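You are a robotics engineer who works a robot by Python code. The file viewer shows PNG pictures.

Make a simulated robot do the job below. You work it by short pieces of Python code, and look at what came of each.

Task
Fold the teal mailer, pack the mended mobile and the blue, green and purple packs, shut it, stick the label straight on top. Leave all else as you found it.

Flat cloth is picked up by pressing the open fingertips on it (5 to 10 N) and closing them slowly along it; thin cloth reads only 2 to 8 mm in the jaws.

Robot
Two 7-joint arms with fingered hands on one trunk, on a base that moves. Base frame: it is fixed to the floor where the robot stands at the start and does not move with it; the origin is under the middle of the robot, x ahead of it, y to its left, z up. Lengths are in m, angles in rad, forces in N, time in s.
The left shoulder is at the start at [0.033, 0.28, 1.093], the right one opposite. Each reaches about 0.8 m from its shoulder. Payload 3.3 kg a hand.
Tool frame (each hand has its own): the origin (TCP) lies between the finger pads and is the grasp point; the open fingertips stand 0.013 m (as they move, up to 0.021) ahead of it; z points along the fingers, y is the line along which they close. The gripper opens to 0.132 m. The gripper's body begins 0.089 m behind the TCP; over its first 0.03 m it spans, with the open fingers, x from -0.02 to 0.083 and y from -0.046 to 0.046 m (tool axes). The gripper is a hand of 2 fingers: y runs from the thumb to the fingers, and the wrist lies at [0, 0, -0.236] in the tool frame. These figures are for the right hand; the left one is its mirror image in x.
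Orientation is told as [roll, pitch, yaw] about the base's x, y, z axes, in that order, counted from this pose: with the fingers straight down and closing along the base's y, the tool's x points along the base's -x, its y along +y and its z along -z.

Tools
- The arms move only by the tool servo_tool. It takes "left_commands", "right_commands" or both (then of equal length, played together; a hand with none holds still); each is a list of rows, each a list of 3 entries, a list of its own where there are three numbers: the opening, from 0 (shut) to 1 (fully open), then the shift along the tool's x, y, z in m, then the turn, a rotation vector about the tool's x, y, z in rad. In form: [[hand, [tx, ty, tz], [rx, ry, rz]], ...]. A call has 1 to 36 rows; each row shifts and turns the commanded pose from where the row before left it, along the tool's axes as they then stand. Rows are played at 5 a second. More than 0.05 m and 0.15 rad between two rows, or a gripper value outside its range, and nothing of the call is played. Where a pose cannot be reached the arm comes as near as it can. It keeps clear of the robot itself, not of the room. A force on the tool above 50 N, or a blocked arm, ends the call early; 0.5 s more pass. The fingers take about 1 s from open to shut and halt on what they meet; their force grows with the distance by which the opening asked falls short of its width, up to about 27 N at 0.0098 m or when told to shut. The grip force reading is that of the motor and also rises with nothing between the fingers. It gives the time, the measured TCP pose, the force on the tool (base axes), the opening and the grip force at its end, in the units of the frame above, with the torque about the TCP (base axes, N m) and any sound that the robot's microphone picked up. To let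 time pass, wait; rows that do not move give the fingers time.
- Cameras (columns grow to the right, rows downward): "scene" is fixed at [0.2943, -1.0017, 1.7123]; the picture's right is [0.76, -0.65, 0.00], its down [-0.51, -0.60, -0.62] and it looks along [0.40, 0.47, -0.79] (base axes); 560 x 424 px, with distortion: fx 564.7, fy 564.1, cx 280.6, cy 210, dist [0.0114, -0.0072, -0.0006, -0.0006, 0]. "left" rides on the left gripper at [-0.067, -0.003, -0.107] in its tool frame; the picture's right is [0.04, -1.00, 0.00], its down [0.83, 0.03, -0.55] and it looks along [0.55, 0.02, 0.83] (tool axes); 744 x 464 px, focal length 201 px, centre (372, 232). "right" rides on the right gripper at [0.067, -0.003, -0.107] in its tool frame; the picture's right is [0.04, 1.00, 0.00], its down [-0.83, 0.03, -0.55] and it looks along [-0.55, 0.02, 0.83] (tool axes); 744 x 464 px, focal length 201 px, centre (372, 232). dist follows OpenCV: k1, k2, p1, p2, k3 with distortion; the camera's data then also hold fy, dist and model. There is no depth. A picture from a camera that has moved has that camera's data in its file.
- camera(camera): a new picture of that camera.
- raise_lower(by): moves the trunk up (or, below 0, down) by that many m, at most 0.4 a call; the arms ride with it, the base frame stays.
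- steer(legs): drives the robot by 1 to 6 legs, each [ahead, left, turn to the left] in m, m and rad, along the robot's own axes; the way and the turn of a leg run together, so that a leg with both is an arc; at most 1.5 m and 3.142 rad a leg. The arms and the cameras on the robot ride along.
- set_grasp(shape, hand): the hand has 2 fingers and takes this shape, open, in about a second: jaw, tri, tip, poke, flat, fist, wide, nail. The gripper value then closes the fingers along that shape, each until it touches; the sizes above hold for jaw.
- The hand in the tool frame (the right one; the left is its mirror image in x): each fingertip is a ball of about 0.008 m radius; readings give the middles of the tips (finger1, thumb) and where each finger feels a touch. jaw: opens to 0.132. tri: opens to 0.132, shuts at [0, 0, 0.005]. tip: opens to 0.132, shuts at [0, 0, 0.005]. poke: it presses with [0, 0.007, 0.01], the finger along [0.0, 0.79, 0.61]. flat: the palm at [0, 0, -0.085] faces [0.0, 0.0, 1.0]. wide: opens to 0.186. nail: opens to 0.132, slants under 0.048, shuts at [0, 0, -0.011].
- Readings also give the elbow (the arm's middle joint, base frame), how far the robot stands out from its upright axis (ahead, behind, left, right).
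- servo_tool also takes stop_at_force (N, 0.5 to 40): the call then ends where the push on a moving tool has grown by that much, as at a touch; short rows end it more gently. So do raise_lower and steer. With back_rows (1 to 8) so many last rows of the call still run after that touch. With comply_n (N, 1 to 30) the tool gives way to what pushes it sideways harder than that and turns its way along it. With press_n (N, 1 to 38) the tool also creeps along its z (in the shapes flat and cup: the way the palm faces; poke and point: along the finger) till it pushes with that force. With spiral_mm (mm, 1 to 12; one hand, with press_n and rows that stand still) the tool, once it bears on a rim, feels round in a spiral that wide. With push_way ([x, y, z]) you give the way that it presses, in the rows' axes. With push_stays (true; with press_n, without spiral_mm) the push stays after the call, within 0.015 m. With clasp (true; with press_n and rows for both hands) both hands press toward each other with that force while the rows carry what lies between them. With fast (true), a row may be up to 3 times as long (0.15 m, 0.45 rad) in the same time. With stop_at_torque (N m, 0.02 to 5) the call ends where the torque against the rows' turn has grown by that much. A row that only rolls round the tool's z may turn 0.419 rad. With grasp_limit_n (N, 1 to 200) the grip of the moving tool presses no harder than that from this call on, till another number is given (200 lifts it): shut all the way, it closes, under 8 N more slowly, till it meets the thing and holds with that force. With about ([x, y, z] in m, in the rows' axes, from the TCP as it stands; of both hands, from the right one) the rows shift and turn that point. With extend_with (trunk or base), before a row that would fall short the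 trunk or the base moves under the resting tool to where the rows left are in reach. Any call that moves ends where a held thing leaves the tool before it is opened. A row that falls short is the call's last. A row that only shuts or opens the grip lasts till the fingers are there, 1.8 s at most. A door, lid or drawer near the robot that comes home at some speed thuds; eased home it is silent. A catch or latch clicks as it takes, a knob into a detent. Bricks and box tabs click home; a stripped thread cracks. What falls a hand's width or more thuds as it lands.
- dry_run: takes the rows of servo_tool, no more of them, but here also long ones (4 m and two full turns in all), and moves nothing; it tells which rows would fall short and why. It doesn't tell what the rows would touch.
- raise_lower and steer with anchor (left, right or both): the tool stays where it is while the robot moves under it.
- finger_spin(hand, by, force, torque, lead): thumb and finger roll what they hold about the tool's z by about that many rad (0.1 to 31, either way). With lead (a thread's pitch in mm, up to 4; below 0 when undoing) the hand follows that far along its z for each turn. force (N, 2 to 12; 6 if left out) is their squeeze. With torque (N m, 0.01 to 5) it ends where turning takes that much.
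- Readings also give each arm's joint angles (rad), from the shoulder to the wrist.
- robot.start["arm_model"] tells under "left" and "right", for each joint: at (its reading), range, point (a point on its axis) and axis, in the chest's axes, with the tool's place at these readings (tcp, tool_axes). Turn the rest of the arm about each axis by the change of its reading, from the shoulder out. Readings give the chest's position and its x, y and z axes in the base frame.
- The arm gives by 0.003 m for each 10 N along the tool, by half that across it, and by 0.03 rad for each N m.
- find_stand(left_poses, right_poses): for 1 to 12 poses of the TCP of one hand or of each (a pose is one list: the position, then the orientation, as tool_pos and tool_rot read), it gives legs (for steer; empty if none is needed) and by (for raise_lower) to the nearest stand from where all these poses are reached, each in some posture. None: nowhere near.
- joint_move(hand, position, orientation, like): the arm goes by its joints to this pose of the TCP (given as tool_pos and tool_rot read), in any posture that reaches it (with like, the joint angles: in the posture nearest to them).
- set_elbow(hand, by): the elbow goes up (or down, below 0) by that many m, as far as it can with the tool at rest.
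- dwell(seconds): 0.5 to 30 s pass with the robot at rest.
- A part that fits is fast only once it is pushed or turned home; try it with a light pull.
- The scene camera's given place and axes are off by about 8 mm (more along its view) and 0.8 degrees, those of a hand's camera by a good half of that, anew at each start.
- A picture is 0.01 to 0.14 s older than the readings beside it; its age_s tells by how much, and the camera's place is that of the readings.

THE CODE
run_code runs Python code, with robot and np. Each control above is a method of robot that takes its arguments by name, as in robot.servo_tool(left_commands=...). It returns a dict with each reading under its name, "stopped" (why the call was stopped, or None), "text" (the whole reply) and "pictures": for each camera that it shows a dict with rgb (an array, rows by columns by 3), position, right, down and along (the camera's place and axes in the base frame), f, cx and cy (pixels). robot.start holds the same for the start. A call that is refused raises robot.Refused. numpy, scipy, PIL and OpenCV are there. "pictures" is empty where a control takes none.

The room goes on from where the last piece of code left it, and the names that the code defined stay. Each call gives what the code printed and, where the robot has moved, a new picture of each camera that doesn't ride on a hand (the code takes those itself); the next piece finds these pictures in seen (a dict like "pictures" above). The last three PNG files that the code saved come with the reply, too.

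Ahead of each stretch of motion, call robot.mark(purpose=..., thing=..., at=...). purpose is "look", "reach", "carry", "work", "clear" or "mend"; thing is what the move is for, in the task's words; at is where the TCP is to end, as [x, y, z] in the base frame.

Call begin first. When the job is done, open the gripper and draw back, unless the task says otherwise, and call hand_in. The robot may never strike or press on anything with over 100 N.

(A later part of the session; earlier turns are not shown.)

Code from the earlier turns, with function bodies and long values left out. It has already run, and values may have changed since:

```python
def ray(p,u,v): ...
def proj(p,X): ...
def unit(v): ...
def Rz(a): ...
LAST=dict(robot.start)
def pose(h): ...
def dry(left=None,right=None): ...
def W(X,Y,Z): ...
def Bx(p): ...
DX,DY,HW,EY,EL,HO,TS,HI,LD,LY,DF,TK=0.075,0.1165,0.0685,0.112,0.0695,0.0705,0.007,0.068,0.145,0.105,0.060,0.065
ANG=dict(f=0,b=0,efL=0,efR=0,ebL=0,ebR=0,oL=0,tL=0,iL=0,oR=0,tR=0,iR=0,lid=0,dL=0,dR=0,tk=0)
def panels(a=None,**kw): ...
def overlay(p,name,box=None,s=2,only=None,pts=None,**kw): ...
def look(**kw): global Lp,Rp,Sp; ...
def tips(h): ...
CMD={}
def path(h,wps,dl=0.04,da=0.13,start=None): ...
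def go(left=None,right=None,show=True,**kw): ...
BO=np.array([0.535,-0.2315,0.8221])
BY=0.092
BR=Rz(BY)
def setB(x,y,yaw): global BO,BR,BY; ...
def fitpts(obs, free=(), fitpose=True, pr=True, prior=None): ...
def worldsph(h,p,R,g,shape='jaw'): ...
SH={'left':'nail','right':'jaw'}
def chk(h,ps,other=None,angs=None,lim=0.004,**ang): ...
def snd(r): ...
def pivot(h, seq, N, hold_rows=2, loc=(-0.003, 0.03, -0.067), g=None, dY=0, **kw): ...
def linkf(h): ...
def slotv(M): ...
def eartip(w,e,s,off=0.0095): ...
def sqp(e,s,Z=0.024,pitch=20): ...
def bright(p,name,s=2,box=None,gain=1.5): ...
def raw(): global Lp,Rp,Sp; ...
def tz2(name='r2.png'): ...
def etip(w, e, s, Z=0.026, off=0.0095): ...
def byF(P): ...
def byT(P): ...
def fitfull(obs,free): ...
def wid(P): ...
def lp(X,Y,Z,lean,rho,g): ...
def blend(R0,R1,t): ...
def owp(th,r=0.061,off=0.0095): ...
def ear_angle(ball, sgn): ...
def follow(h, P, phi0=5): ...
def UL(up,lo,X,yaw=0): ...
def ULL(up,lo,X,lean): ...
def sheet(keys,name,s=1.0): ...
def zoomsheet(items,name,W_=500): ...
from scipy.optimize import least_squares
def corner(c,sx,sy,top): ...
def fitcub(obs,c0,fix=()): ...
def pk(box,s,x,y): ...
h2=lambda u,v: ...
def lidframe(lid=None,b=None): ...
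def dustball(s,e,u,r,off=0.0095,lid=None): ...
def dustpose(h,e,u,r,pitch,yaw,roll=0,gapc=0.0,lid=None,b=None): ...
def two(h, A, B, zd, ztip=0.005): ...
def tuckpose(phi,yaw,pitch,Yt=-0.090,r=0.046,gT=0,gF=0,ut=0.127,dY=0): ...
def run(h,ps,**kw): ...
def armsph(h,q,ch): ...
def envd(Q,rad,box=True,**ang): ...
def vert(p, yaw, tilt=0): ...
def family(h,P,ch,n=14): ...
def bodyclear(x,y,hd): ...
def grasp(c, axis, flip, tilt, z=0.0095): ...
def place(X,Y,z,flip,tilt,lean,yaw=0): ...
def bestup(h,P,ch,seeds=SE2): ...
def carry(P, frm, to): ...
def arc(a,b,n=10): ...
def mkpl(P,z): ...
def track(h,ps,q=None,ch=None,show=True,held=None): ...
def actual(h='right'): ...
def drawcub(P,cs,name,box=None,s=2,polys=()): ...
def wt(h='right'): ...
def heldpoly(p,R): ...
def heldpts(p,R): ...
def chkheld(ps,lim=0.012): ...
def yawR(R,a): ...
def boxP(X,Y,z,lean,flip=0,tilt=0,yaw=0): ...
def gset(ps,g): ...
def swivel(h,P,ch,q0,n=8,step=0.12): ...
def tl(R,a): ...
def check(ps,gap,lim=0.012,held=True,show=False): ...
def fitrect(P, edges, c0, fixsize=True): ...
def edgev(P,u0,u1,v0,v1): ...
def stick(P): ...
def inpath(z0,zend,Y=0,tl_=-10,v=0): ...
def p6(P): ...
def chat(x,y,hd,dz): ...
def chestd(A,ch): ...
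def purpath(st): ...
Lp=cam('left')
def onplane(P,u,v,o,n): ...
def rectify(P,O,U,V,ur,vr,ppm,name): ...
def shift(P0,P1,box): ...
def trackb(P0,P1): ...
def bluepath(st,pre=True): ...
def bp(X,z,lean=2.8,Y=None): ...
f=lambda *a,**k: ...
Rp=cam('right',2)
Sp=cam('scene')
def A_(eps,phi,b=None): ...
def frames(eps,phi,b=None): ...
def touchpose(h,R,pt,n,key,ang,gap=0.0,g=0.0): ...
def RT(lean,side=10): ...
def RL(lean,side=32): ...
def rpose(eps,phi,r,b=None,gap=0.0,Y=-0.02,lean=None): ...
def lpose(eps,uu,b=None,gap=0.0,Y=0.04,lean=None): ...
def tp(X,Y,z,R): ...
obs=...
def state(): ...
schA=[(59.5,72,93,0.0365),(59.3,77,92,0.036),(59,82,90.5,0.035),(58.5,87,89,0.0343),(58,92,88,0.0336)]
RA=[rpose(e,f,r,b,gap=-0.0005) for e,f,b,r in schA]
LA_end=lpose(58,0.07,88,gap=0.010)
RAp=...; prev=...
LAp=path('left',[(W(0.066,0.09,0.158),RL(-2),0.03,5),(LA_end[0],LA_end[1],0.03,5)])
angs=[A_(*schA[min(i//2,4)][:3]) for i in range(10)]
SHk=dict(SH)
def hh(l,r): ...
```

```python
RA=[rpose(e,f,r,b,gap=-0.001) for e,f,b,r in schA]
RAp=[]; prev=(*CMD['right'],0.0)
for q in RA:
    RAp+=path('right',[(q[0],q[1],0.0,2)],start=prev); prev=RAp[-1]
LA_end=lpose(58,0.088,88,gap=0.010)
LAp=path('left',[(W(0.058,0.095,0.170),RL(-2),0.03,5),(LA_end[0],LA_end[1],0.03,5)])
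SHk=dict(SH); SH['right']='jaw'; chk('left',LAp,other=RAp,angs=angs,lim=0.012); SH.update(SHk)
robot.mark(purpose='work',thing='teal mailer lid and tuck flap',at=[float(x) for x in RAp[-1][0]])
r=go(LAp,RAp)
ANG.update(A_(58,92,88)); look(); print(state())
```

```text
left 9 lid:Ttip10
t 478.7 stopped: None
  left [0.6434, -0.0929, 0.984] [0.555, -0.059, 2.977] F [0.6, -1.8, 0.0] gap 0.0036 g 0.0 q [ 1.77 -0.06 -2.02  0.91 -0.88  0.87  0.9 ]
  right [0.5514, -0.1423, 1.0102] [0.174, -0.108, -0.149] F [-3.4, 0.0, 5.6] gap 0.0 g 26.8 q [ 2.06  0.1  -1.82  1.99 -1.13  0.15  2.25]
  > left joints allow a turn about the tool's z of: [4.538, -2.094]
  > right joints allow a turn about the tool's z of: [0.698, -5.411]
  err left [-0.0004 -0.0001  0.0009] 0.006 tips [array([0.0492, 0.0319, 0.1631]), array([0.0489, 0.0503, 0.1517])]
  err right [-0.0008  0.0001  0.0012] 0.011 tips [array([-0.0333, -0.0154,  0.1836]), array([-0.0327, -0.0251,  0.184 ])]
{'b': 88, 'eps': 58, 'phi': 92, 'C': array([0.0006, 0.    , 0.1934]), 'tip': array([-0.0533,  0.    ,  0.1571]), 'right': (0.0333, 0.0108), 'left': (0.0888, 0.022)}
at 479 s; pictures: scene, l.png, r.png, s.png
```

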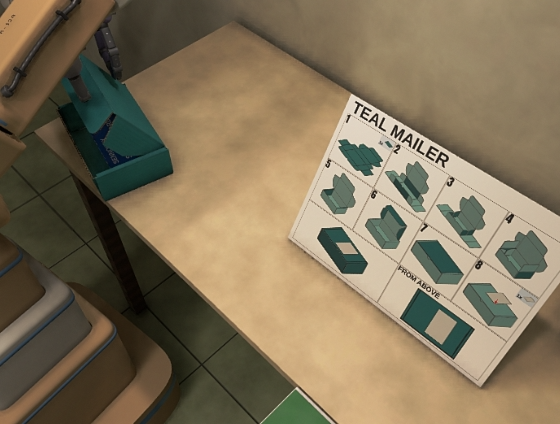

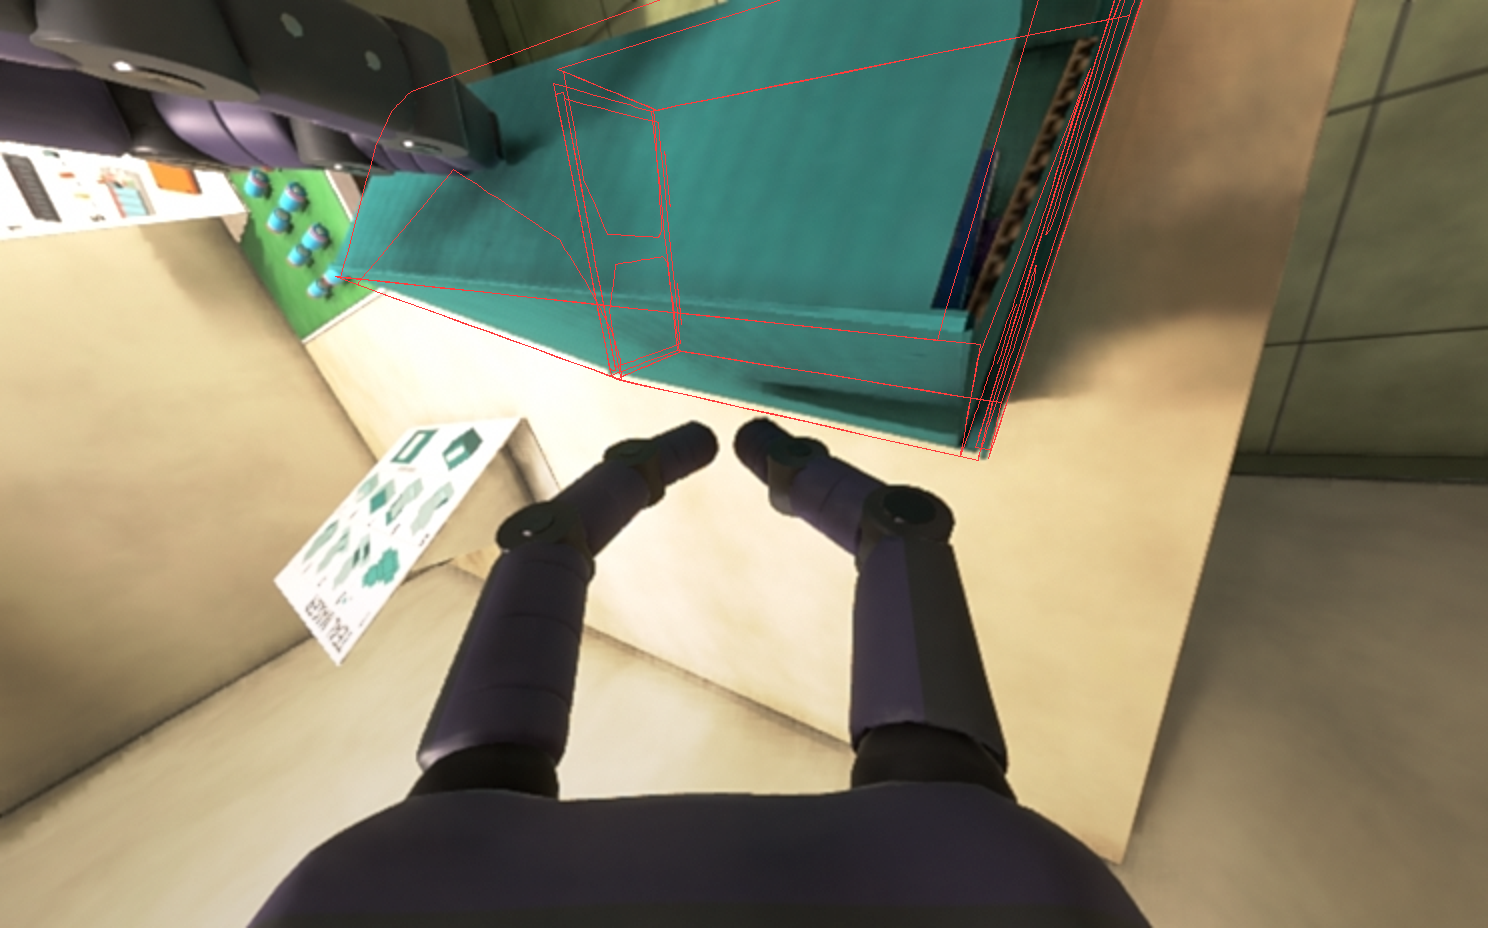

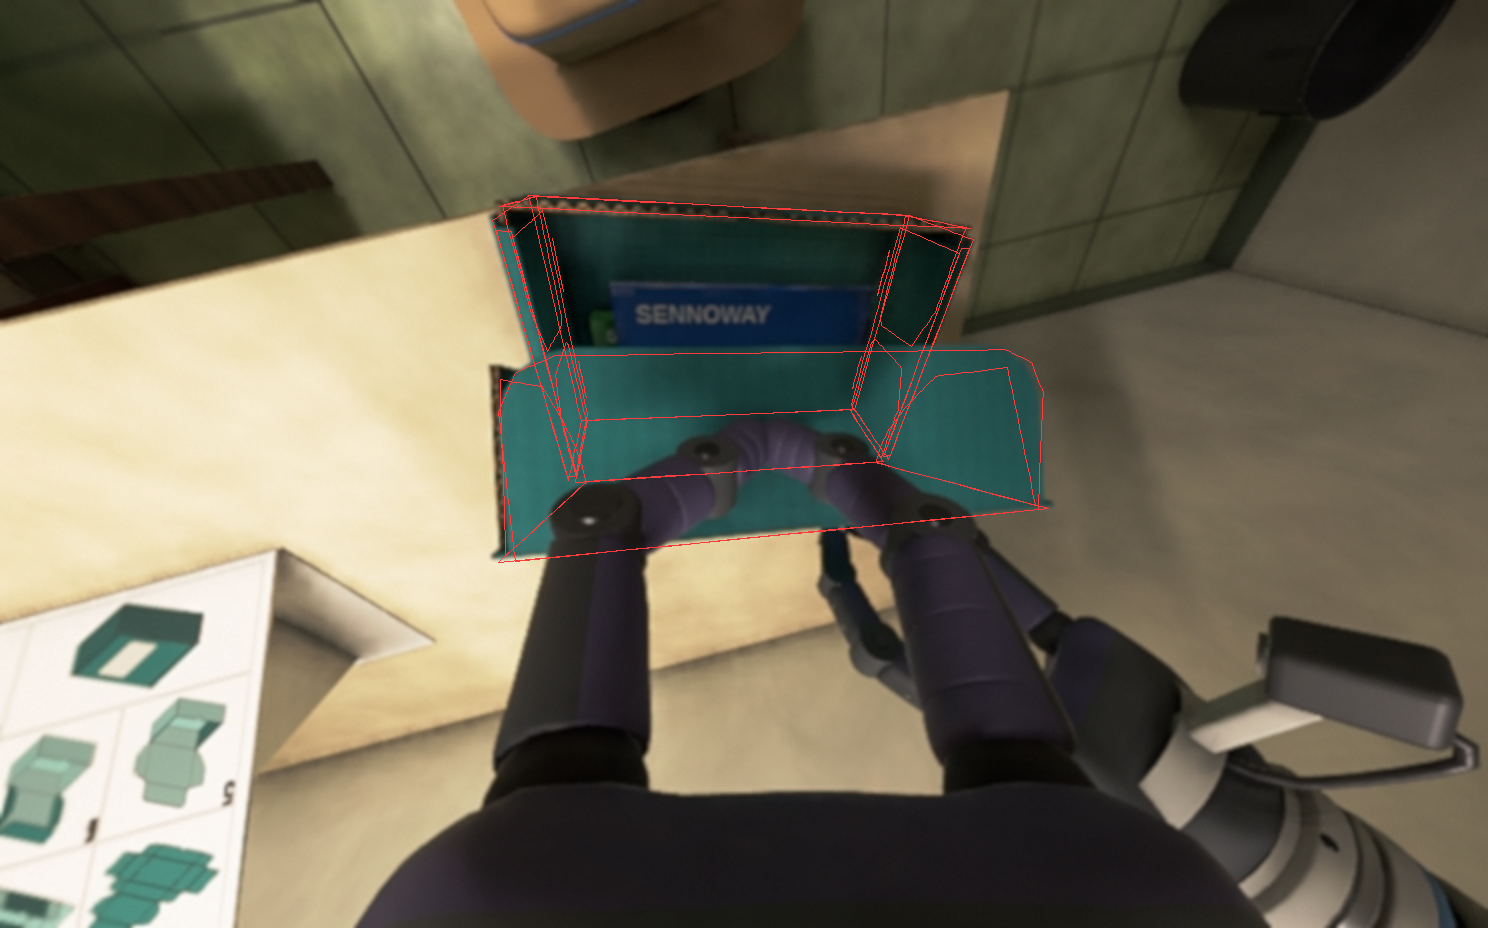

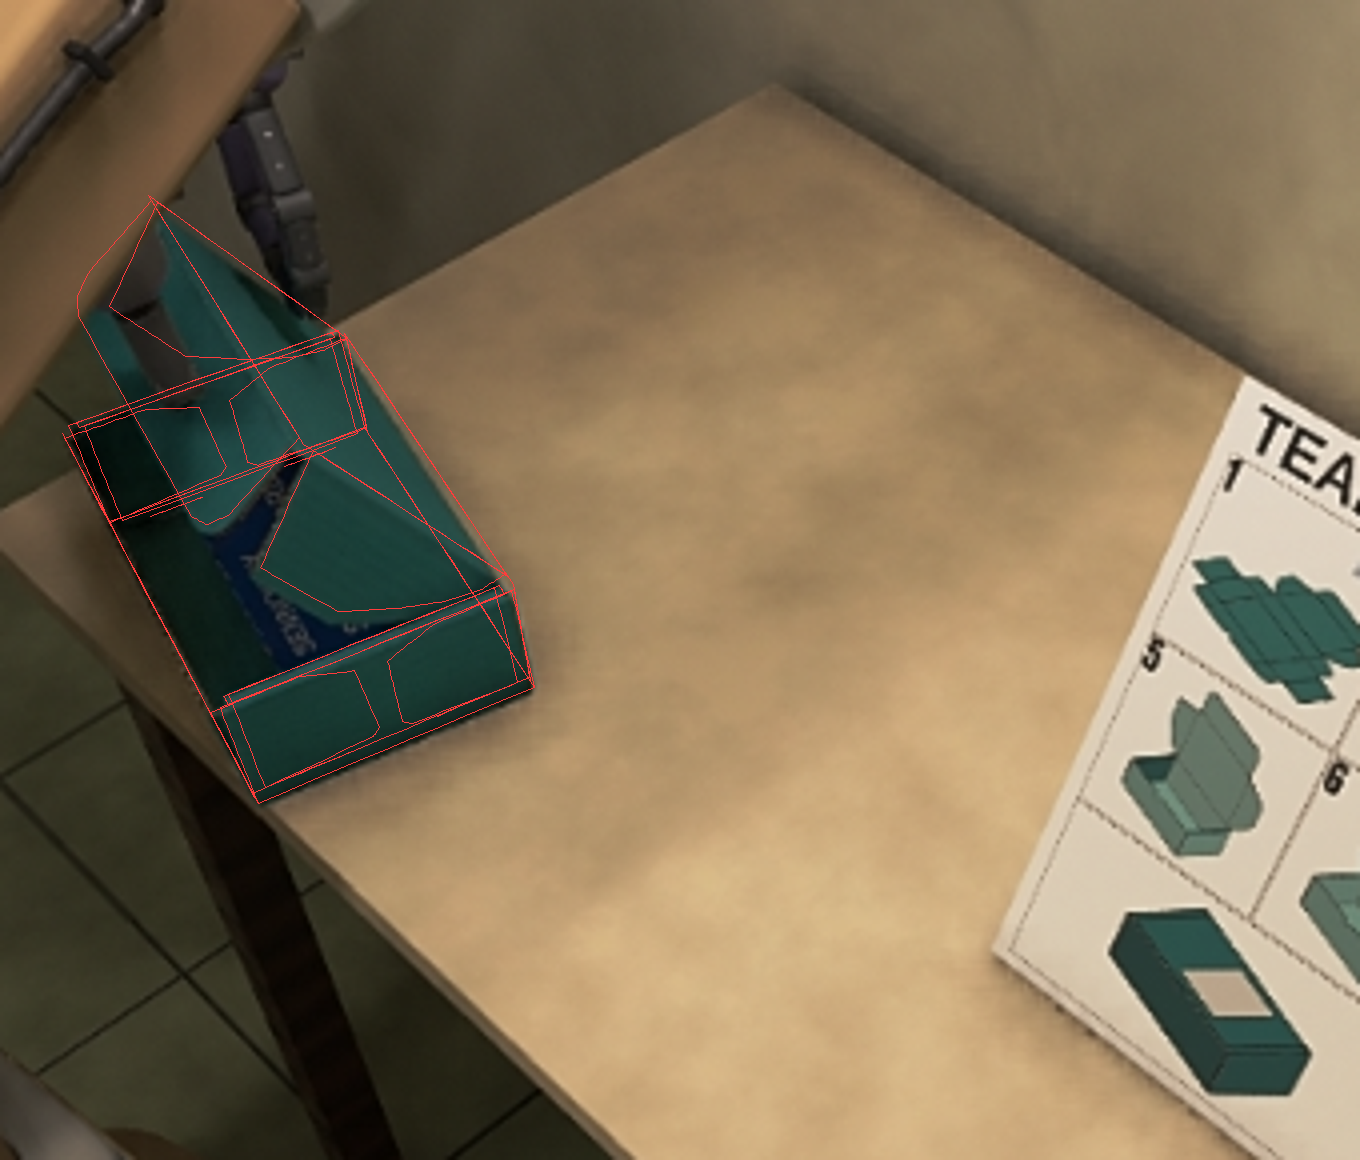

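```python
def fitlid(obs,fitpose=False,contact=True,lcontact=False):
    qr=np.mean([W(*q) for q in tips('right')],0); ql=W(*tips('left')[1]); x0=np.r_[BO[:2],BY]
    def f(x):
        b,e,ph=x[3:6]; Pn=panels(**A_(e,ph,b)); r=[]; o3=np.r_[x[:2],BO[2]]
        for p,k,i,u,v in obs:
            Wd=o3+Pn[k]@Rz(x[2]).T
            if isinstance(i,tuple):
                o,d=ray(p,u,v); n=unit(np.cross(Wd[i[0]]-o,Wd[i[1]]-o)); r.append([n@d*p['f']])
            else: r.append(proj(p,Wd[i])[0]-[u,v])
        H,u,n,C,t,m_=frames(e,ph,b)
        if contact: r.append([(((qr-o3)@Rz(x[2])-C)@m_-0.0112)*2000])
        if lcontact: r.append([(((ql-o3)@Rz(x[2])-H)@n-0.010)*1000])
        r.append((x[:3]-x0)*([300,300,30] if fitpose else 1e5))
        return np.concatenate(r)
    s=least_squares(f,np.r_[x0,ANG['b'],180-ANG['b']-ANG['lid'],ANG['tk']],x_scale=[.01,.01,.05,5,5,5],loss='soft_l1')
    setB(*s.x[:3]); ANG.update(A_(*[round(float(v),1) for v in s.x[[4,5,3]]])); print(s.x.round(4),'res',s.fun[:-3].round(1)); print(state())
fitlid([(Lp,'lid',2,968/2,322/2),(Lp,'lid',3,333/2,268/2),(Lp,'lid',1,962/2,447/2),(Lp,'lid',0,617/2,378/2),(Rp,'tk',(3,4),560/2,348/2),(Rp,'tk',(3,4),1000/2,349/2),(Rp,'lid',3,494/2,555/2),(Rp,'lid',2,1051/2,503/2)])
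overlay(Lp,'l.png',box=(330,0,620,250),s=4); bright(Lp,'l2.png',4,(330,0,620,250)); overlay(Sp,'s.png',box=(40,30,200,210),s=7)
```

```text
[ 0.5878 -0.127  -0.16   89.8749 57.8825 95.1189] res [ 8.7  0.  -0.9 -0.  -0.7  1.9  2.5 -0.7 -0.6  1.9  0.5  0.8 -0.2  0.2  0.1]
{'b': 89.9, 'eps': 57.9, 'phi': 95.1, 'C': array([-0.0019,  0.    ,  0.1933]), 'tip': array([-0.0537,  0.    ,  0.154 ]), 'right': (0.0305, 0.0112), 'left': (0.0875, 0.0241)}
at 479 s; pictures: l.png, l2.png, s.png
```

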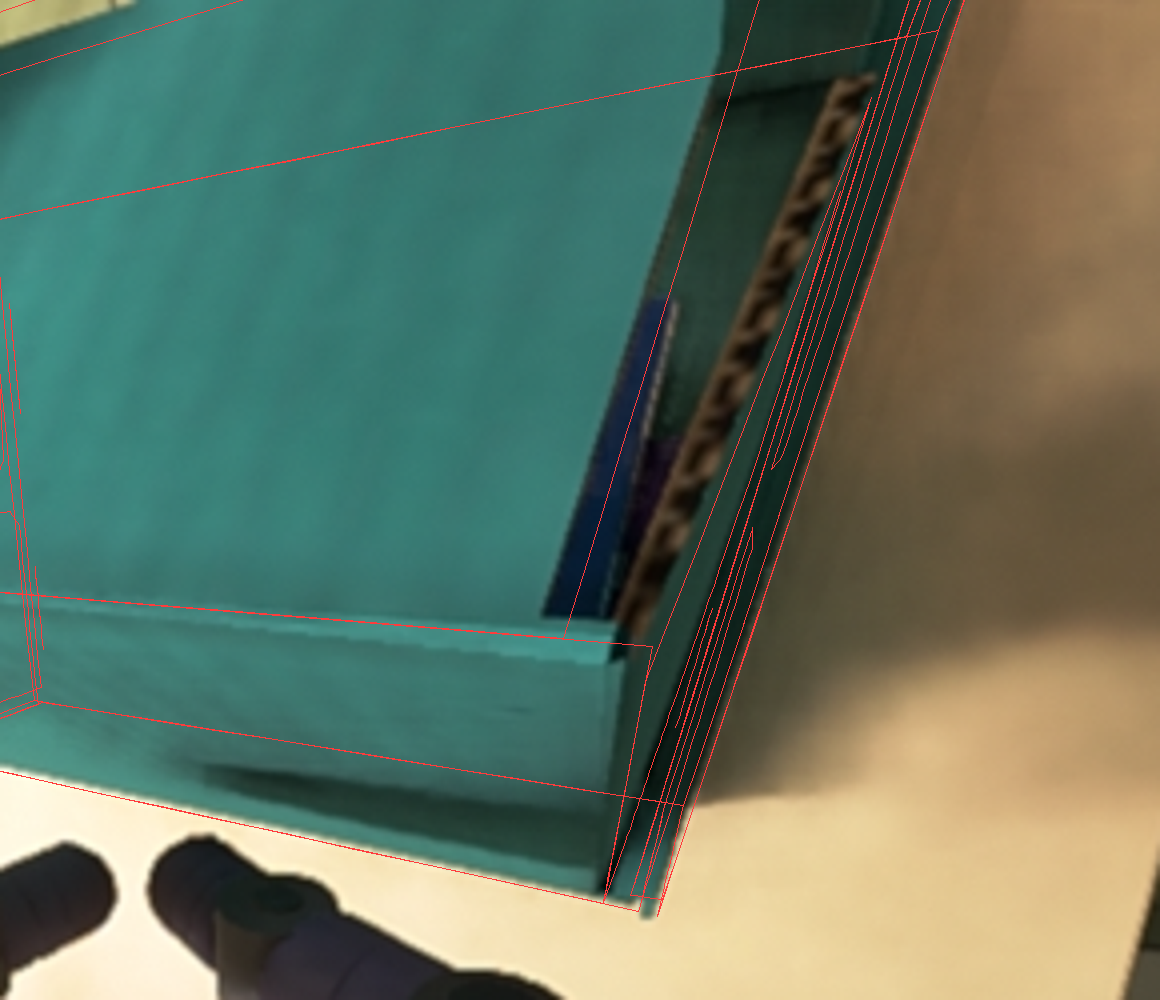

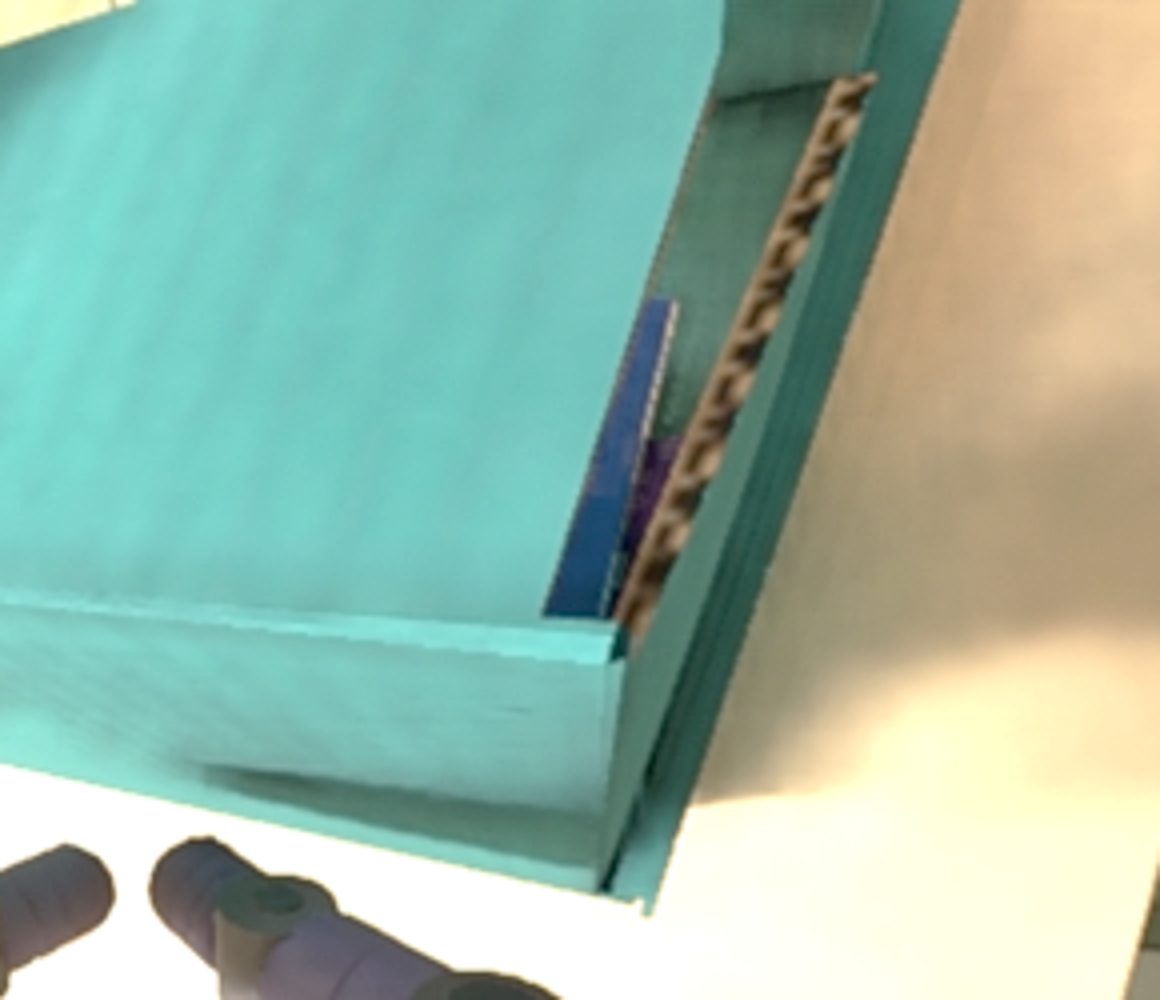

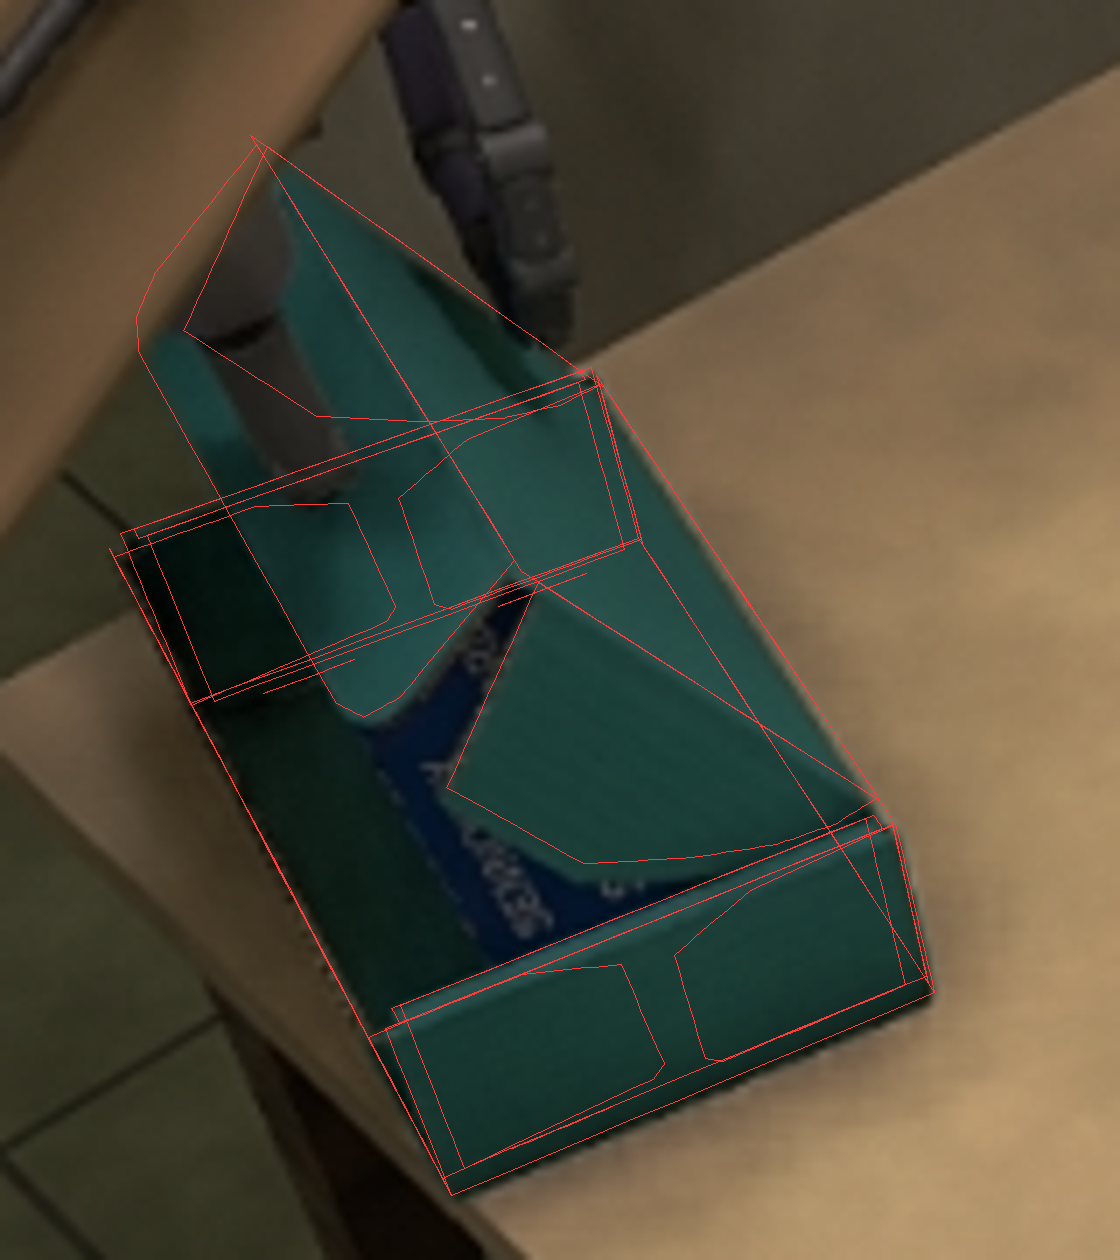

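```python
ANG.update(A_(57.7,95,91)); H,u,n,C,t,m_=frames(57.7,95,91)
p0,R0=CMD['left']; nW=BR@n
ps=[(p0-nW*0.004*k,R0,0.03) for k in range(1,5)]
robot.mark(purpose='work',thing='teal mailer lid',at=[float(x) for x in ps[2][0]])
r=go(left=ps,stop_at_force=2.0)
print(LAST['right_force'],LAST['left_force']); q=tips('left'); print([((x-H)@u,(x-H)@n) for x in q]); print([ (k,LAST[k]) for k in LAST if 'touch' in k])
```

```text
t 480.1 stopped: stopped in row 4 (left hand): the force on the tool changed by as much as was asked; the commanded pose now lies on the row's line, as far along as the tool got
  left [0.6349, -0.0912, 0.9791] [0.559, -0.058, 2.975] F [0.3, 0.0, 0.5] gap 0.0036 g 0.0 q [ 1.76 -0.01 -1.97  1.   -0.89  0.8   0.91]
  > left joints allow a turn about the tool's z of: [4.538, -2.618]
  > stopped in row 4 (left hand): the force on the tool changed by as much as was asked; the commanded pose now lies on the row's line, as far along as the tool got
  err left [ 0.0045 -0.0005  0.0045] 0.008 tips [array([0.0405, 0.0323, 0.1582]), array([0.0402, 0.0485, 0.1474])]
[-2.2, -0.3, 3.6] [0.3, 0.0, 0.5]
[(np.float64(0.09191623054528374), np.float64(0.0187469110398111)), (np.float64(0.08294770845130464), np.float64(0.012722327116434414))]
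[('right_touch', [[-0.0002, 0.0361, 0.0049], [0.0005, -0.0497, 0.0044]]), ('left_touch', [None, [-0.0045, -0.0094, 0.0128]])]
at 480 s; pictures: scene
```

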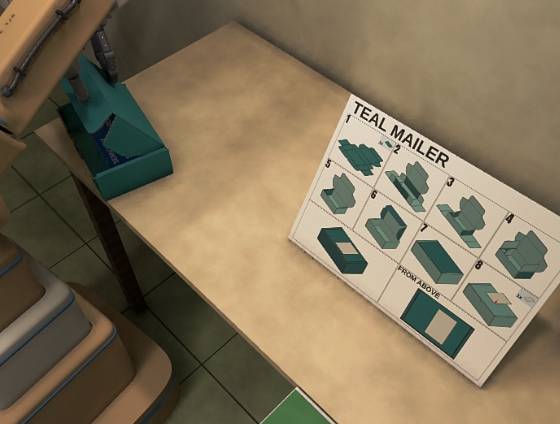

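```python
def both(sched,lead):
    # sched: (eps,phi,b,r,lean,u); poses relative to the present contact
    e0=180-ANG['b']-ANG['lid']; H0,u0,n0,C0,t0,m0=frames(e0,ANG['tk'],ANG['b'])
    qr=np.mean(tips('right'),0); ql=tips('left')[1]
    nr=(qr-C0)@m0; nl=(ql-H0)@n0
    pr,Rr=CMD['right']; pl,Rl=CMD['left']; off=np.array([0,0,0.0044])
    Ls=[];Rs=[]
    for (e,ph,b,r_,lean,uu),ld in zip(sched,lead):
        H,u,n,C,t,m_=frames(e,ph,b)
        tr=C+r_*t+nr*m_; tr[1]=qr[1]; tl=H+uu*u+(nl-ld)*n; tl[1]=ql[1]
        R1=RT(lean); Rs.append((pr+Rr@off+BR@(tr-qr)-R1@off,R1,0.0)); Ls.append((pl+BR@(tl-ql),Rl,0.03))
    return Ls,Rs
print(state(), np.degrees(np.arcsin((BR.T@CMD['right'][1])[0,2])))
s_=np.linspace(0,1,15)[1:]; s_=s_*s_*(3-2*s_)*0.6+0.4*s_
sch=[(57.7-24.7*s,95+2.5*s,91-1.0*s,0.0305-0.0035*s,6.3+5.5*s,0.083-0.0035*s) for s in s_]
lead=[0.0008+0.001*min(1,s*3) for s in s_]
Ls,Rs=both(sch,lead)
for l,q in list(zip(Ls,Rs))[::3]+[(Ls[-1],Rs[-1])]: print(Bx(l[0]).round(4),Bx(q[0]).round(4),hh(l,q))
dry(Ls,Rs)
robot.mark(purpose='work',thing='teal mailer lid and tuck flap',at=[float(x) for x in Rs[-1][0]])
r=go(Ls,Rs,stop_at_force=14)
ANG.update(A_(33,97.5,90)); look(); print(state())
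```

```text
{'b': 91, 'eps': 57.7, 'phi': 95, 'C': array([-0.0037,  0.    ,  0.1931]), 'tip': array([-0.0554,  0.    ,  0.1537]), 'right': (0.0313, 0.0117), 'left': (0.0874, 0.0157)} 6.238884319441719
[0.039  0.0419 0.155 ] [-0.0338 -0.0209  0.1856] (0.061, 'cam', 'Fmid')
[0.0329 0.0419 0.1508] [-0.0421 -0.0209  0.1761] (0.063, 'cam', 'Fmid')
[0.0257 0.0419 0.1446] [-0.052  -0.0209  0.1621] (0.066, 'cam', 'Fmid')
[0.0196 0.0419 0.138 ] [-0.0603 -0.0209  0.1472] (0.069, 'cam', 'Fprox')
[0.0157 0.0419 0.1327] [-0.0654 -0.0209  0.1358] (0.071, 'Fmid', 'Fmid')
[0.015  0.0419 0.1316] [-0.0663 -0.0209  0.1335] (0.071, 'Fmid', 'Fmid')
DRY 14 every row is in reach
left fingertips at the last pose, as now bent (base frame): [[0.607, -0.098, 0.955], [0.609, -0.082, 0.944]]
right fingertips at the last pose, as now bent (base frame): [[0.52, -0.132, 0.952], [0.518, -0.141, 0.953]]
t 483.6 stopped: None
  left [0.6095, -0.0868, 0.9545] [0.559, -0.056, 2.977] F [2.8, -0.6, 2.3] gap 0.0043 g 0.1 q [ 1.7   0.09 -1.91  1.19 -0.89  0.64  0.95]
  right [0.5153, -0.1381, 0.9564] [0.176, -0.199, -0.149] F [-4.1, 0.2, 1.1] gap 0.0 g 27.2 q [ 1.96 -0.06 -1.87  2.11 -1.16 -0.1   2.49]
  > left_touch: [-, [-0.0052, -0.013, 0.0135]]
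  > left joints allow a turn about the tool's z of: [4.538, -2.443]
  > right joints allow a turn about the tool's z of: [0.524, -5.061]
  err left [0.0003 0.0012 0.0008] 0.007 tips [array([0.0147, 0.0326, 0.1336]), array([0.0134, 0.0494, 0.1215])]
  err right [-0.0038 -0.0011  0.0008] 0.015 tips [array([-0.0692, -0.017 ,  0.1298]), array([-0.0686, -0.0267,  0.1302])]
{'b': 90, 'eps': 33, 'phi': 97.5, 'C': array([-0.0466,  0.    ,  0.1495]), 'tip': array([-0.0746,  0.    ,  0.0908]), 'right': (0.0272, 0.0117), 'left': (0.0822, 0.0147)}
at 484 s; pictures: scene, l.png, r.png, s.png
```

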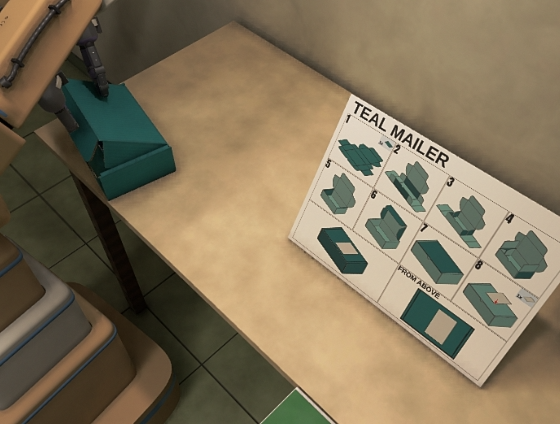

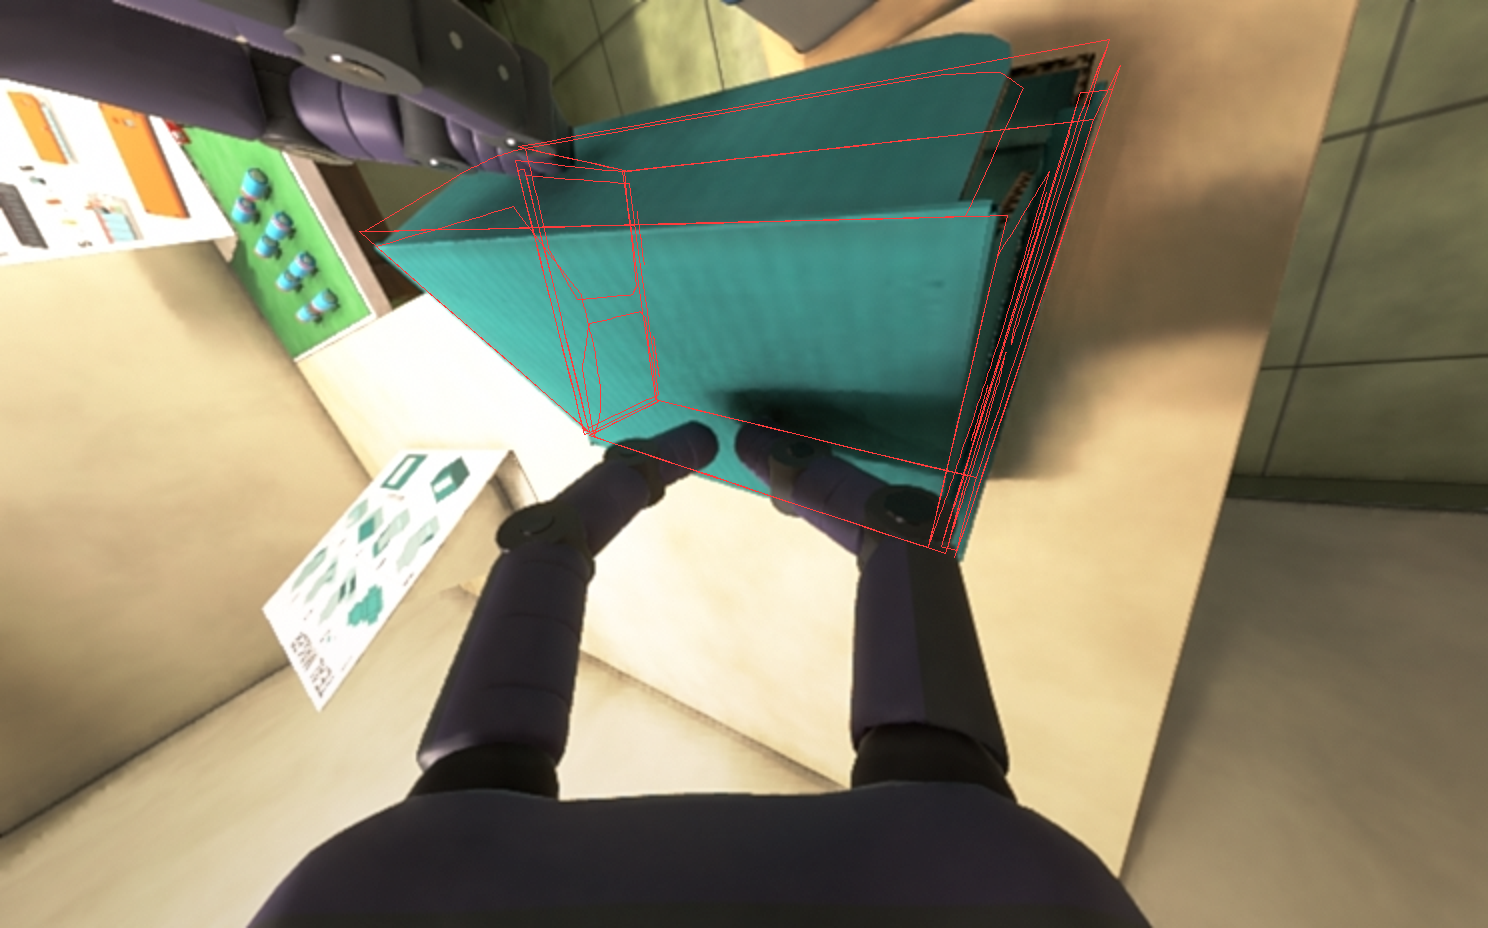

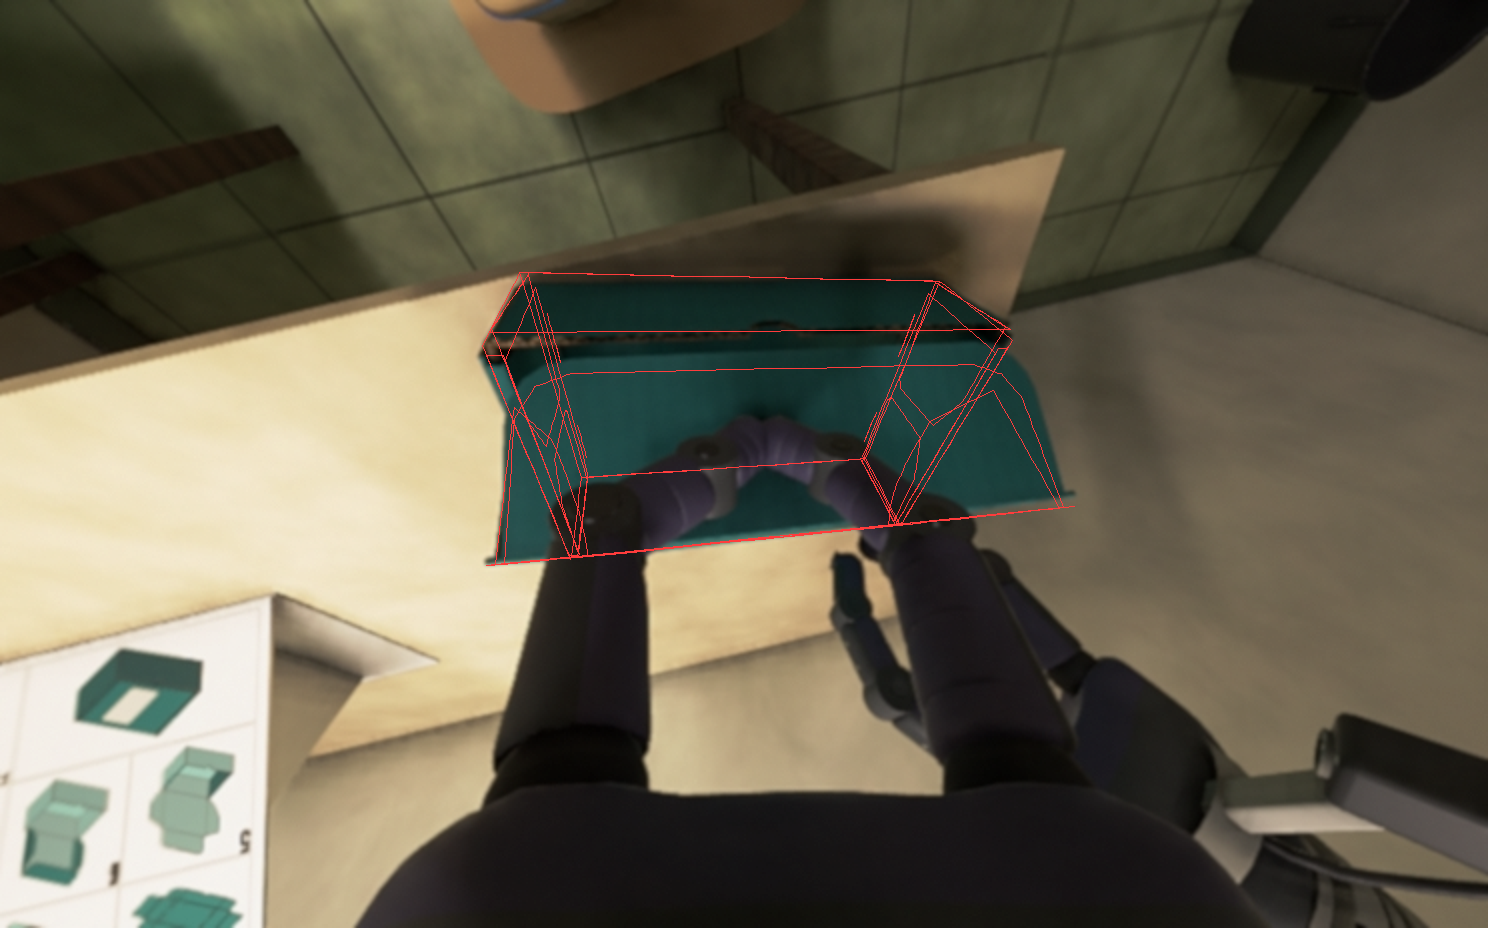

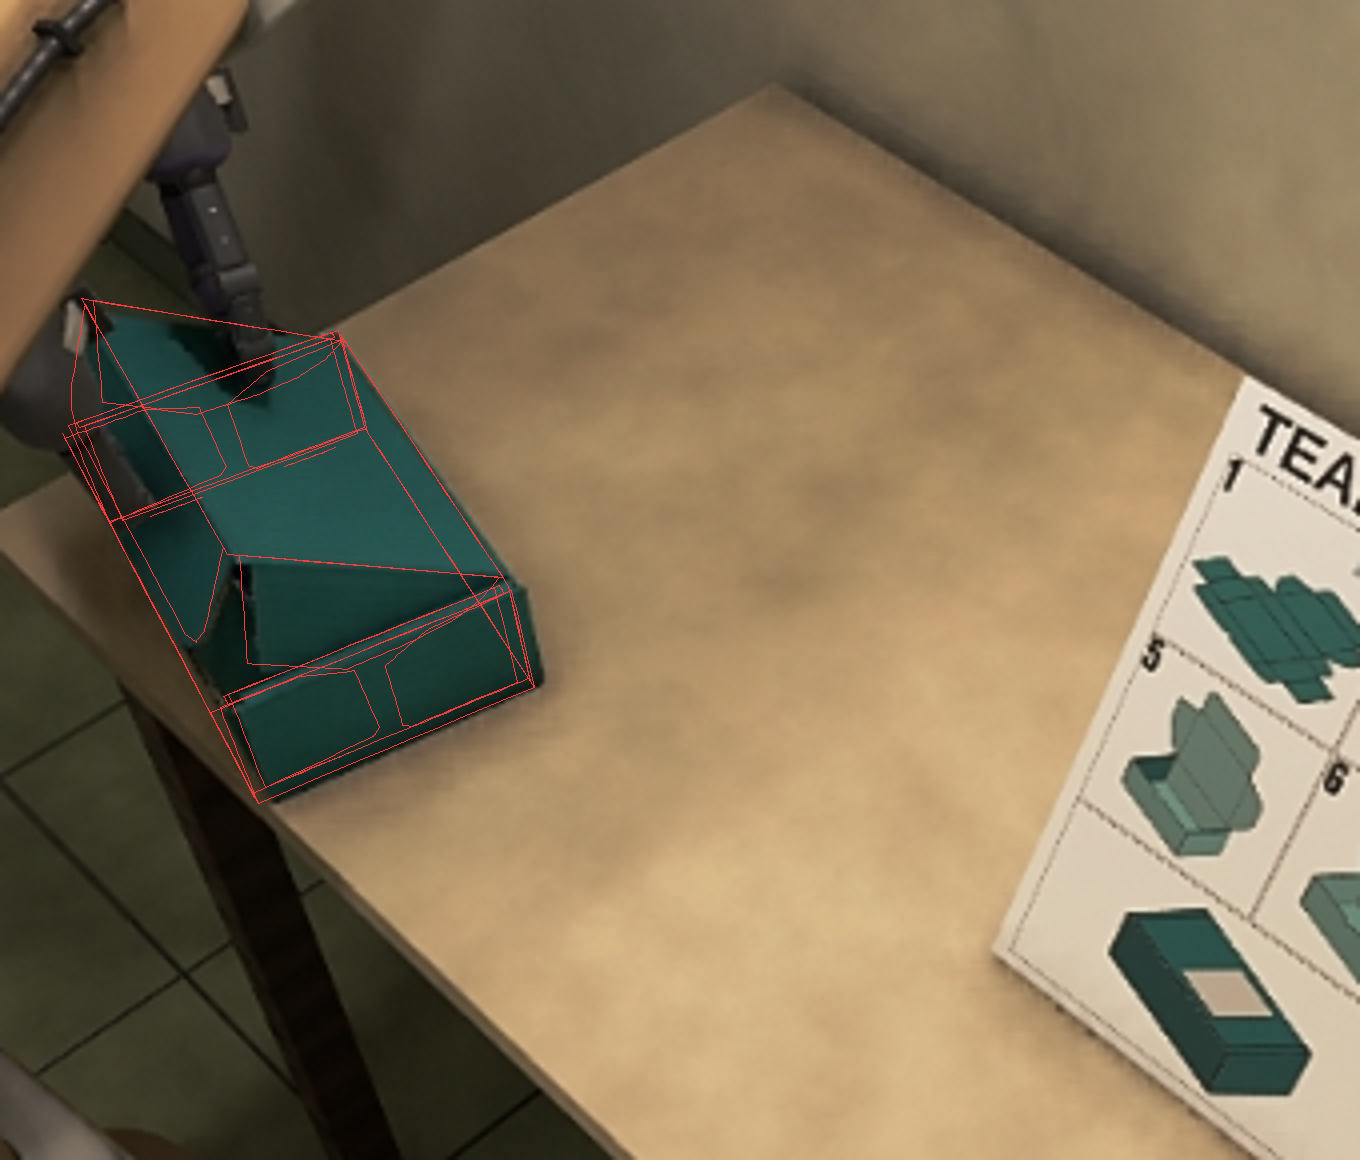

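```python
bright(Rp,'r.png',4,(230,120,560,300)); bright(Lp,'l.png',3,(170,0,600,300)); bright(Sp,'s.png',7,(40,60,200,210))
```

```text
at 484 s; pictures: r.png, l.png, s.png
```

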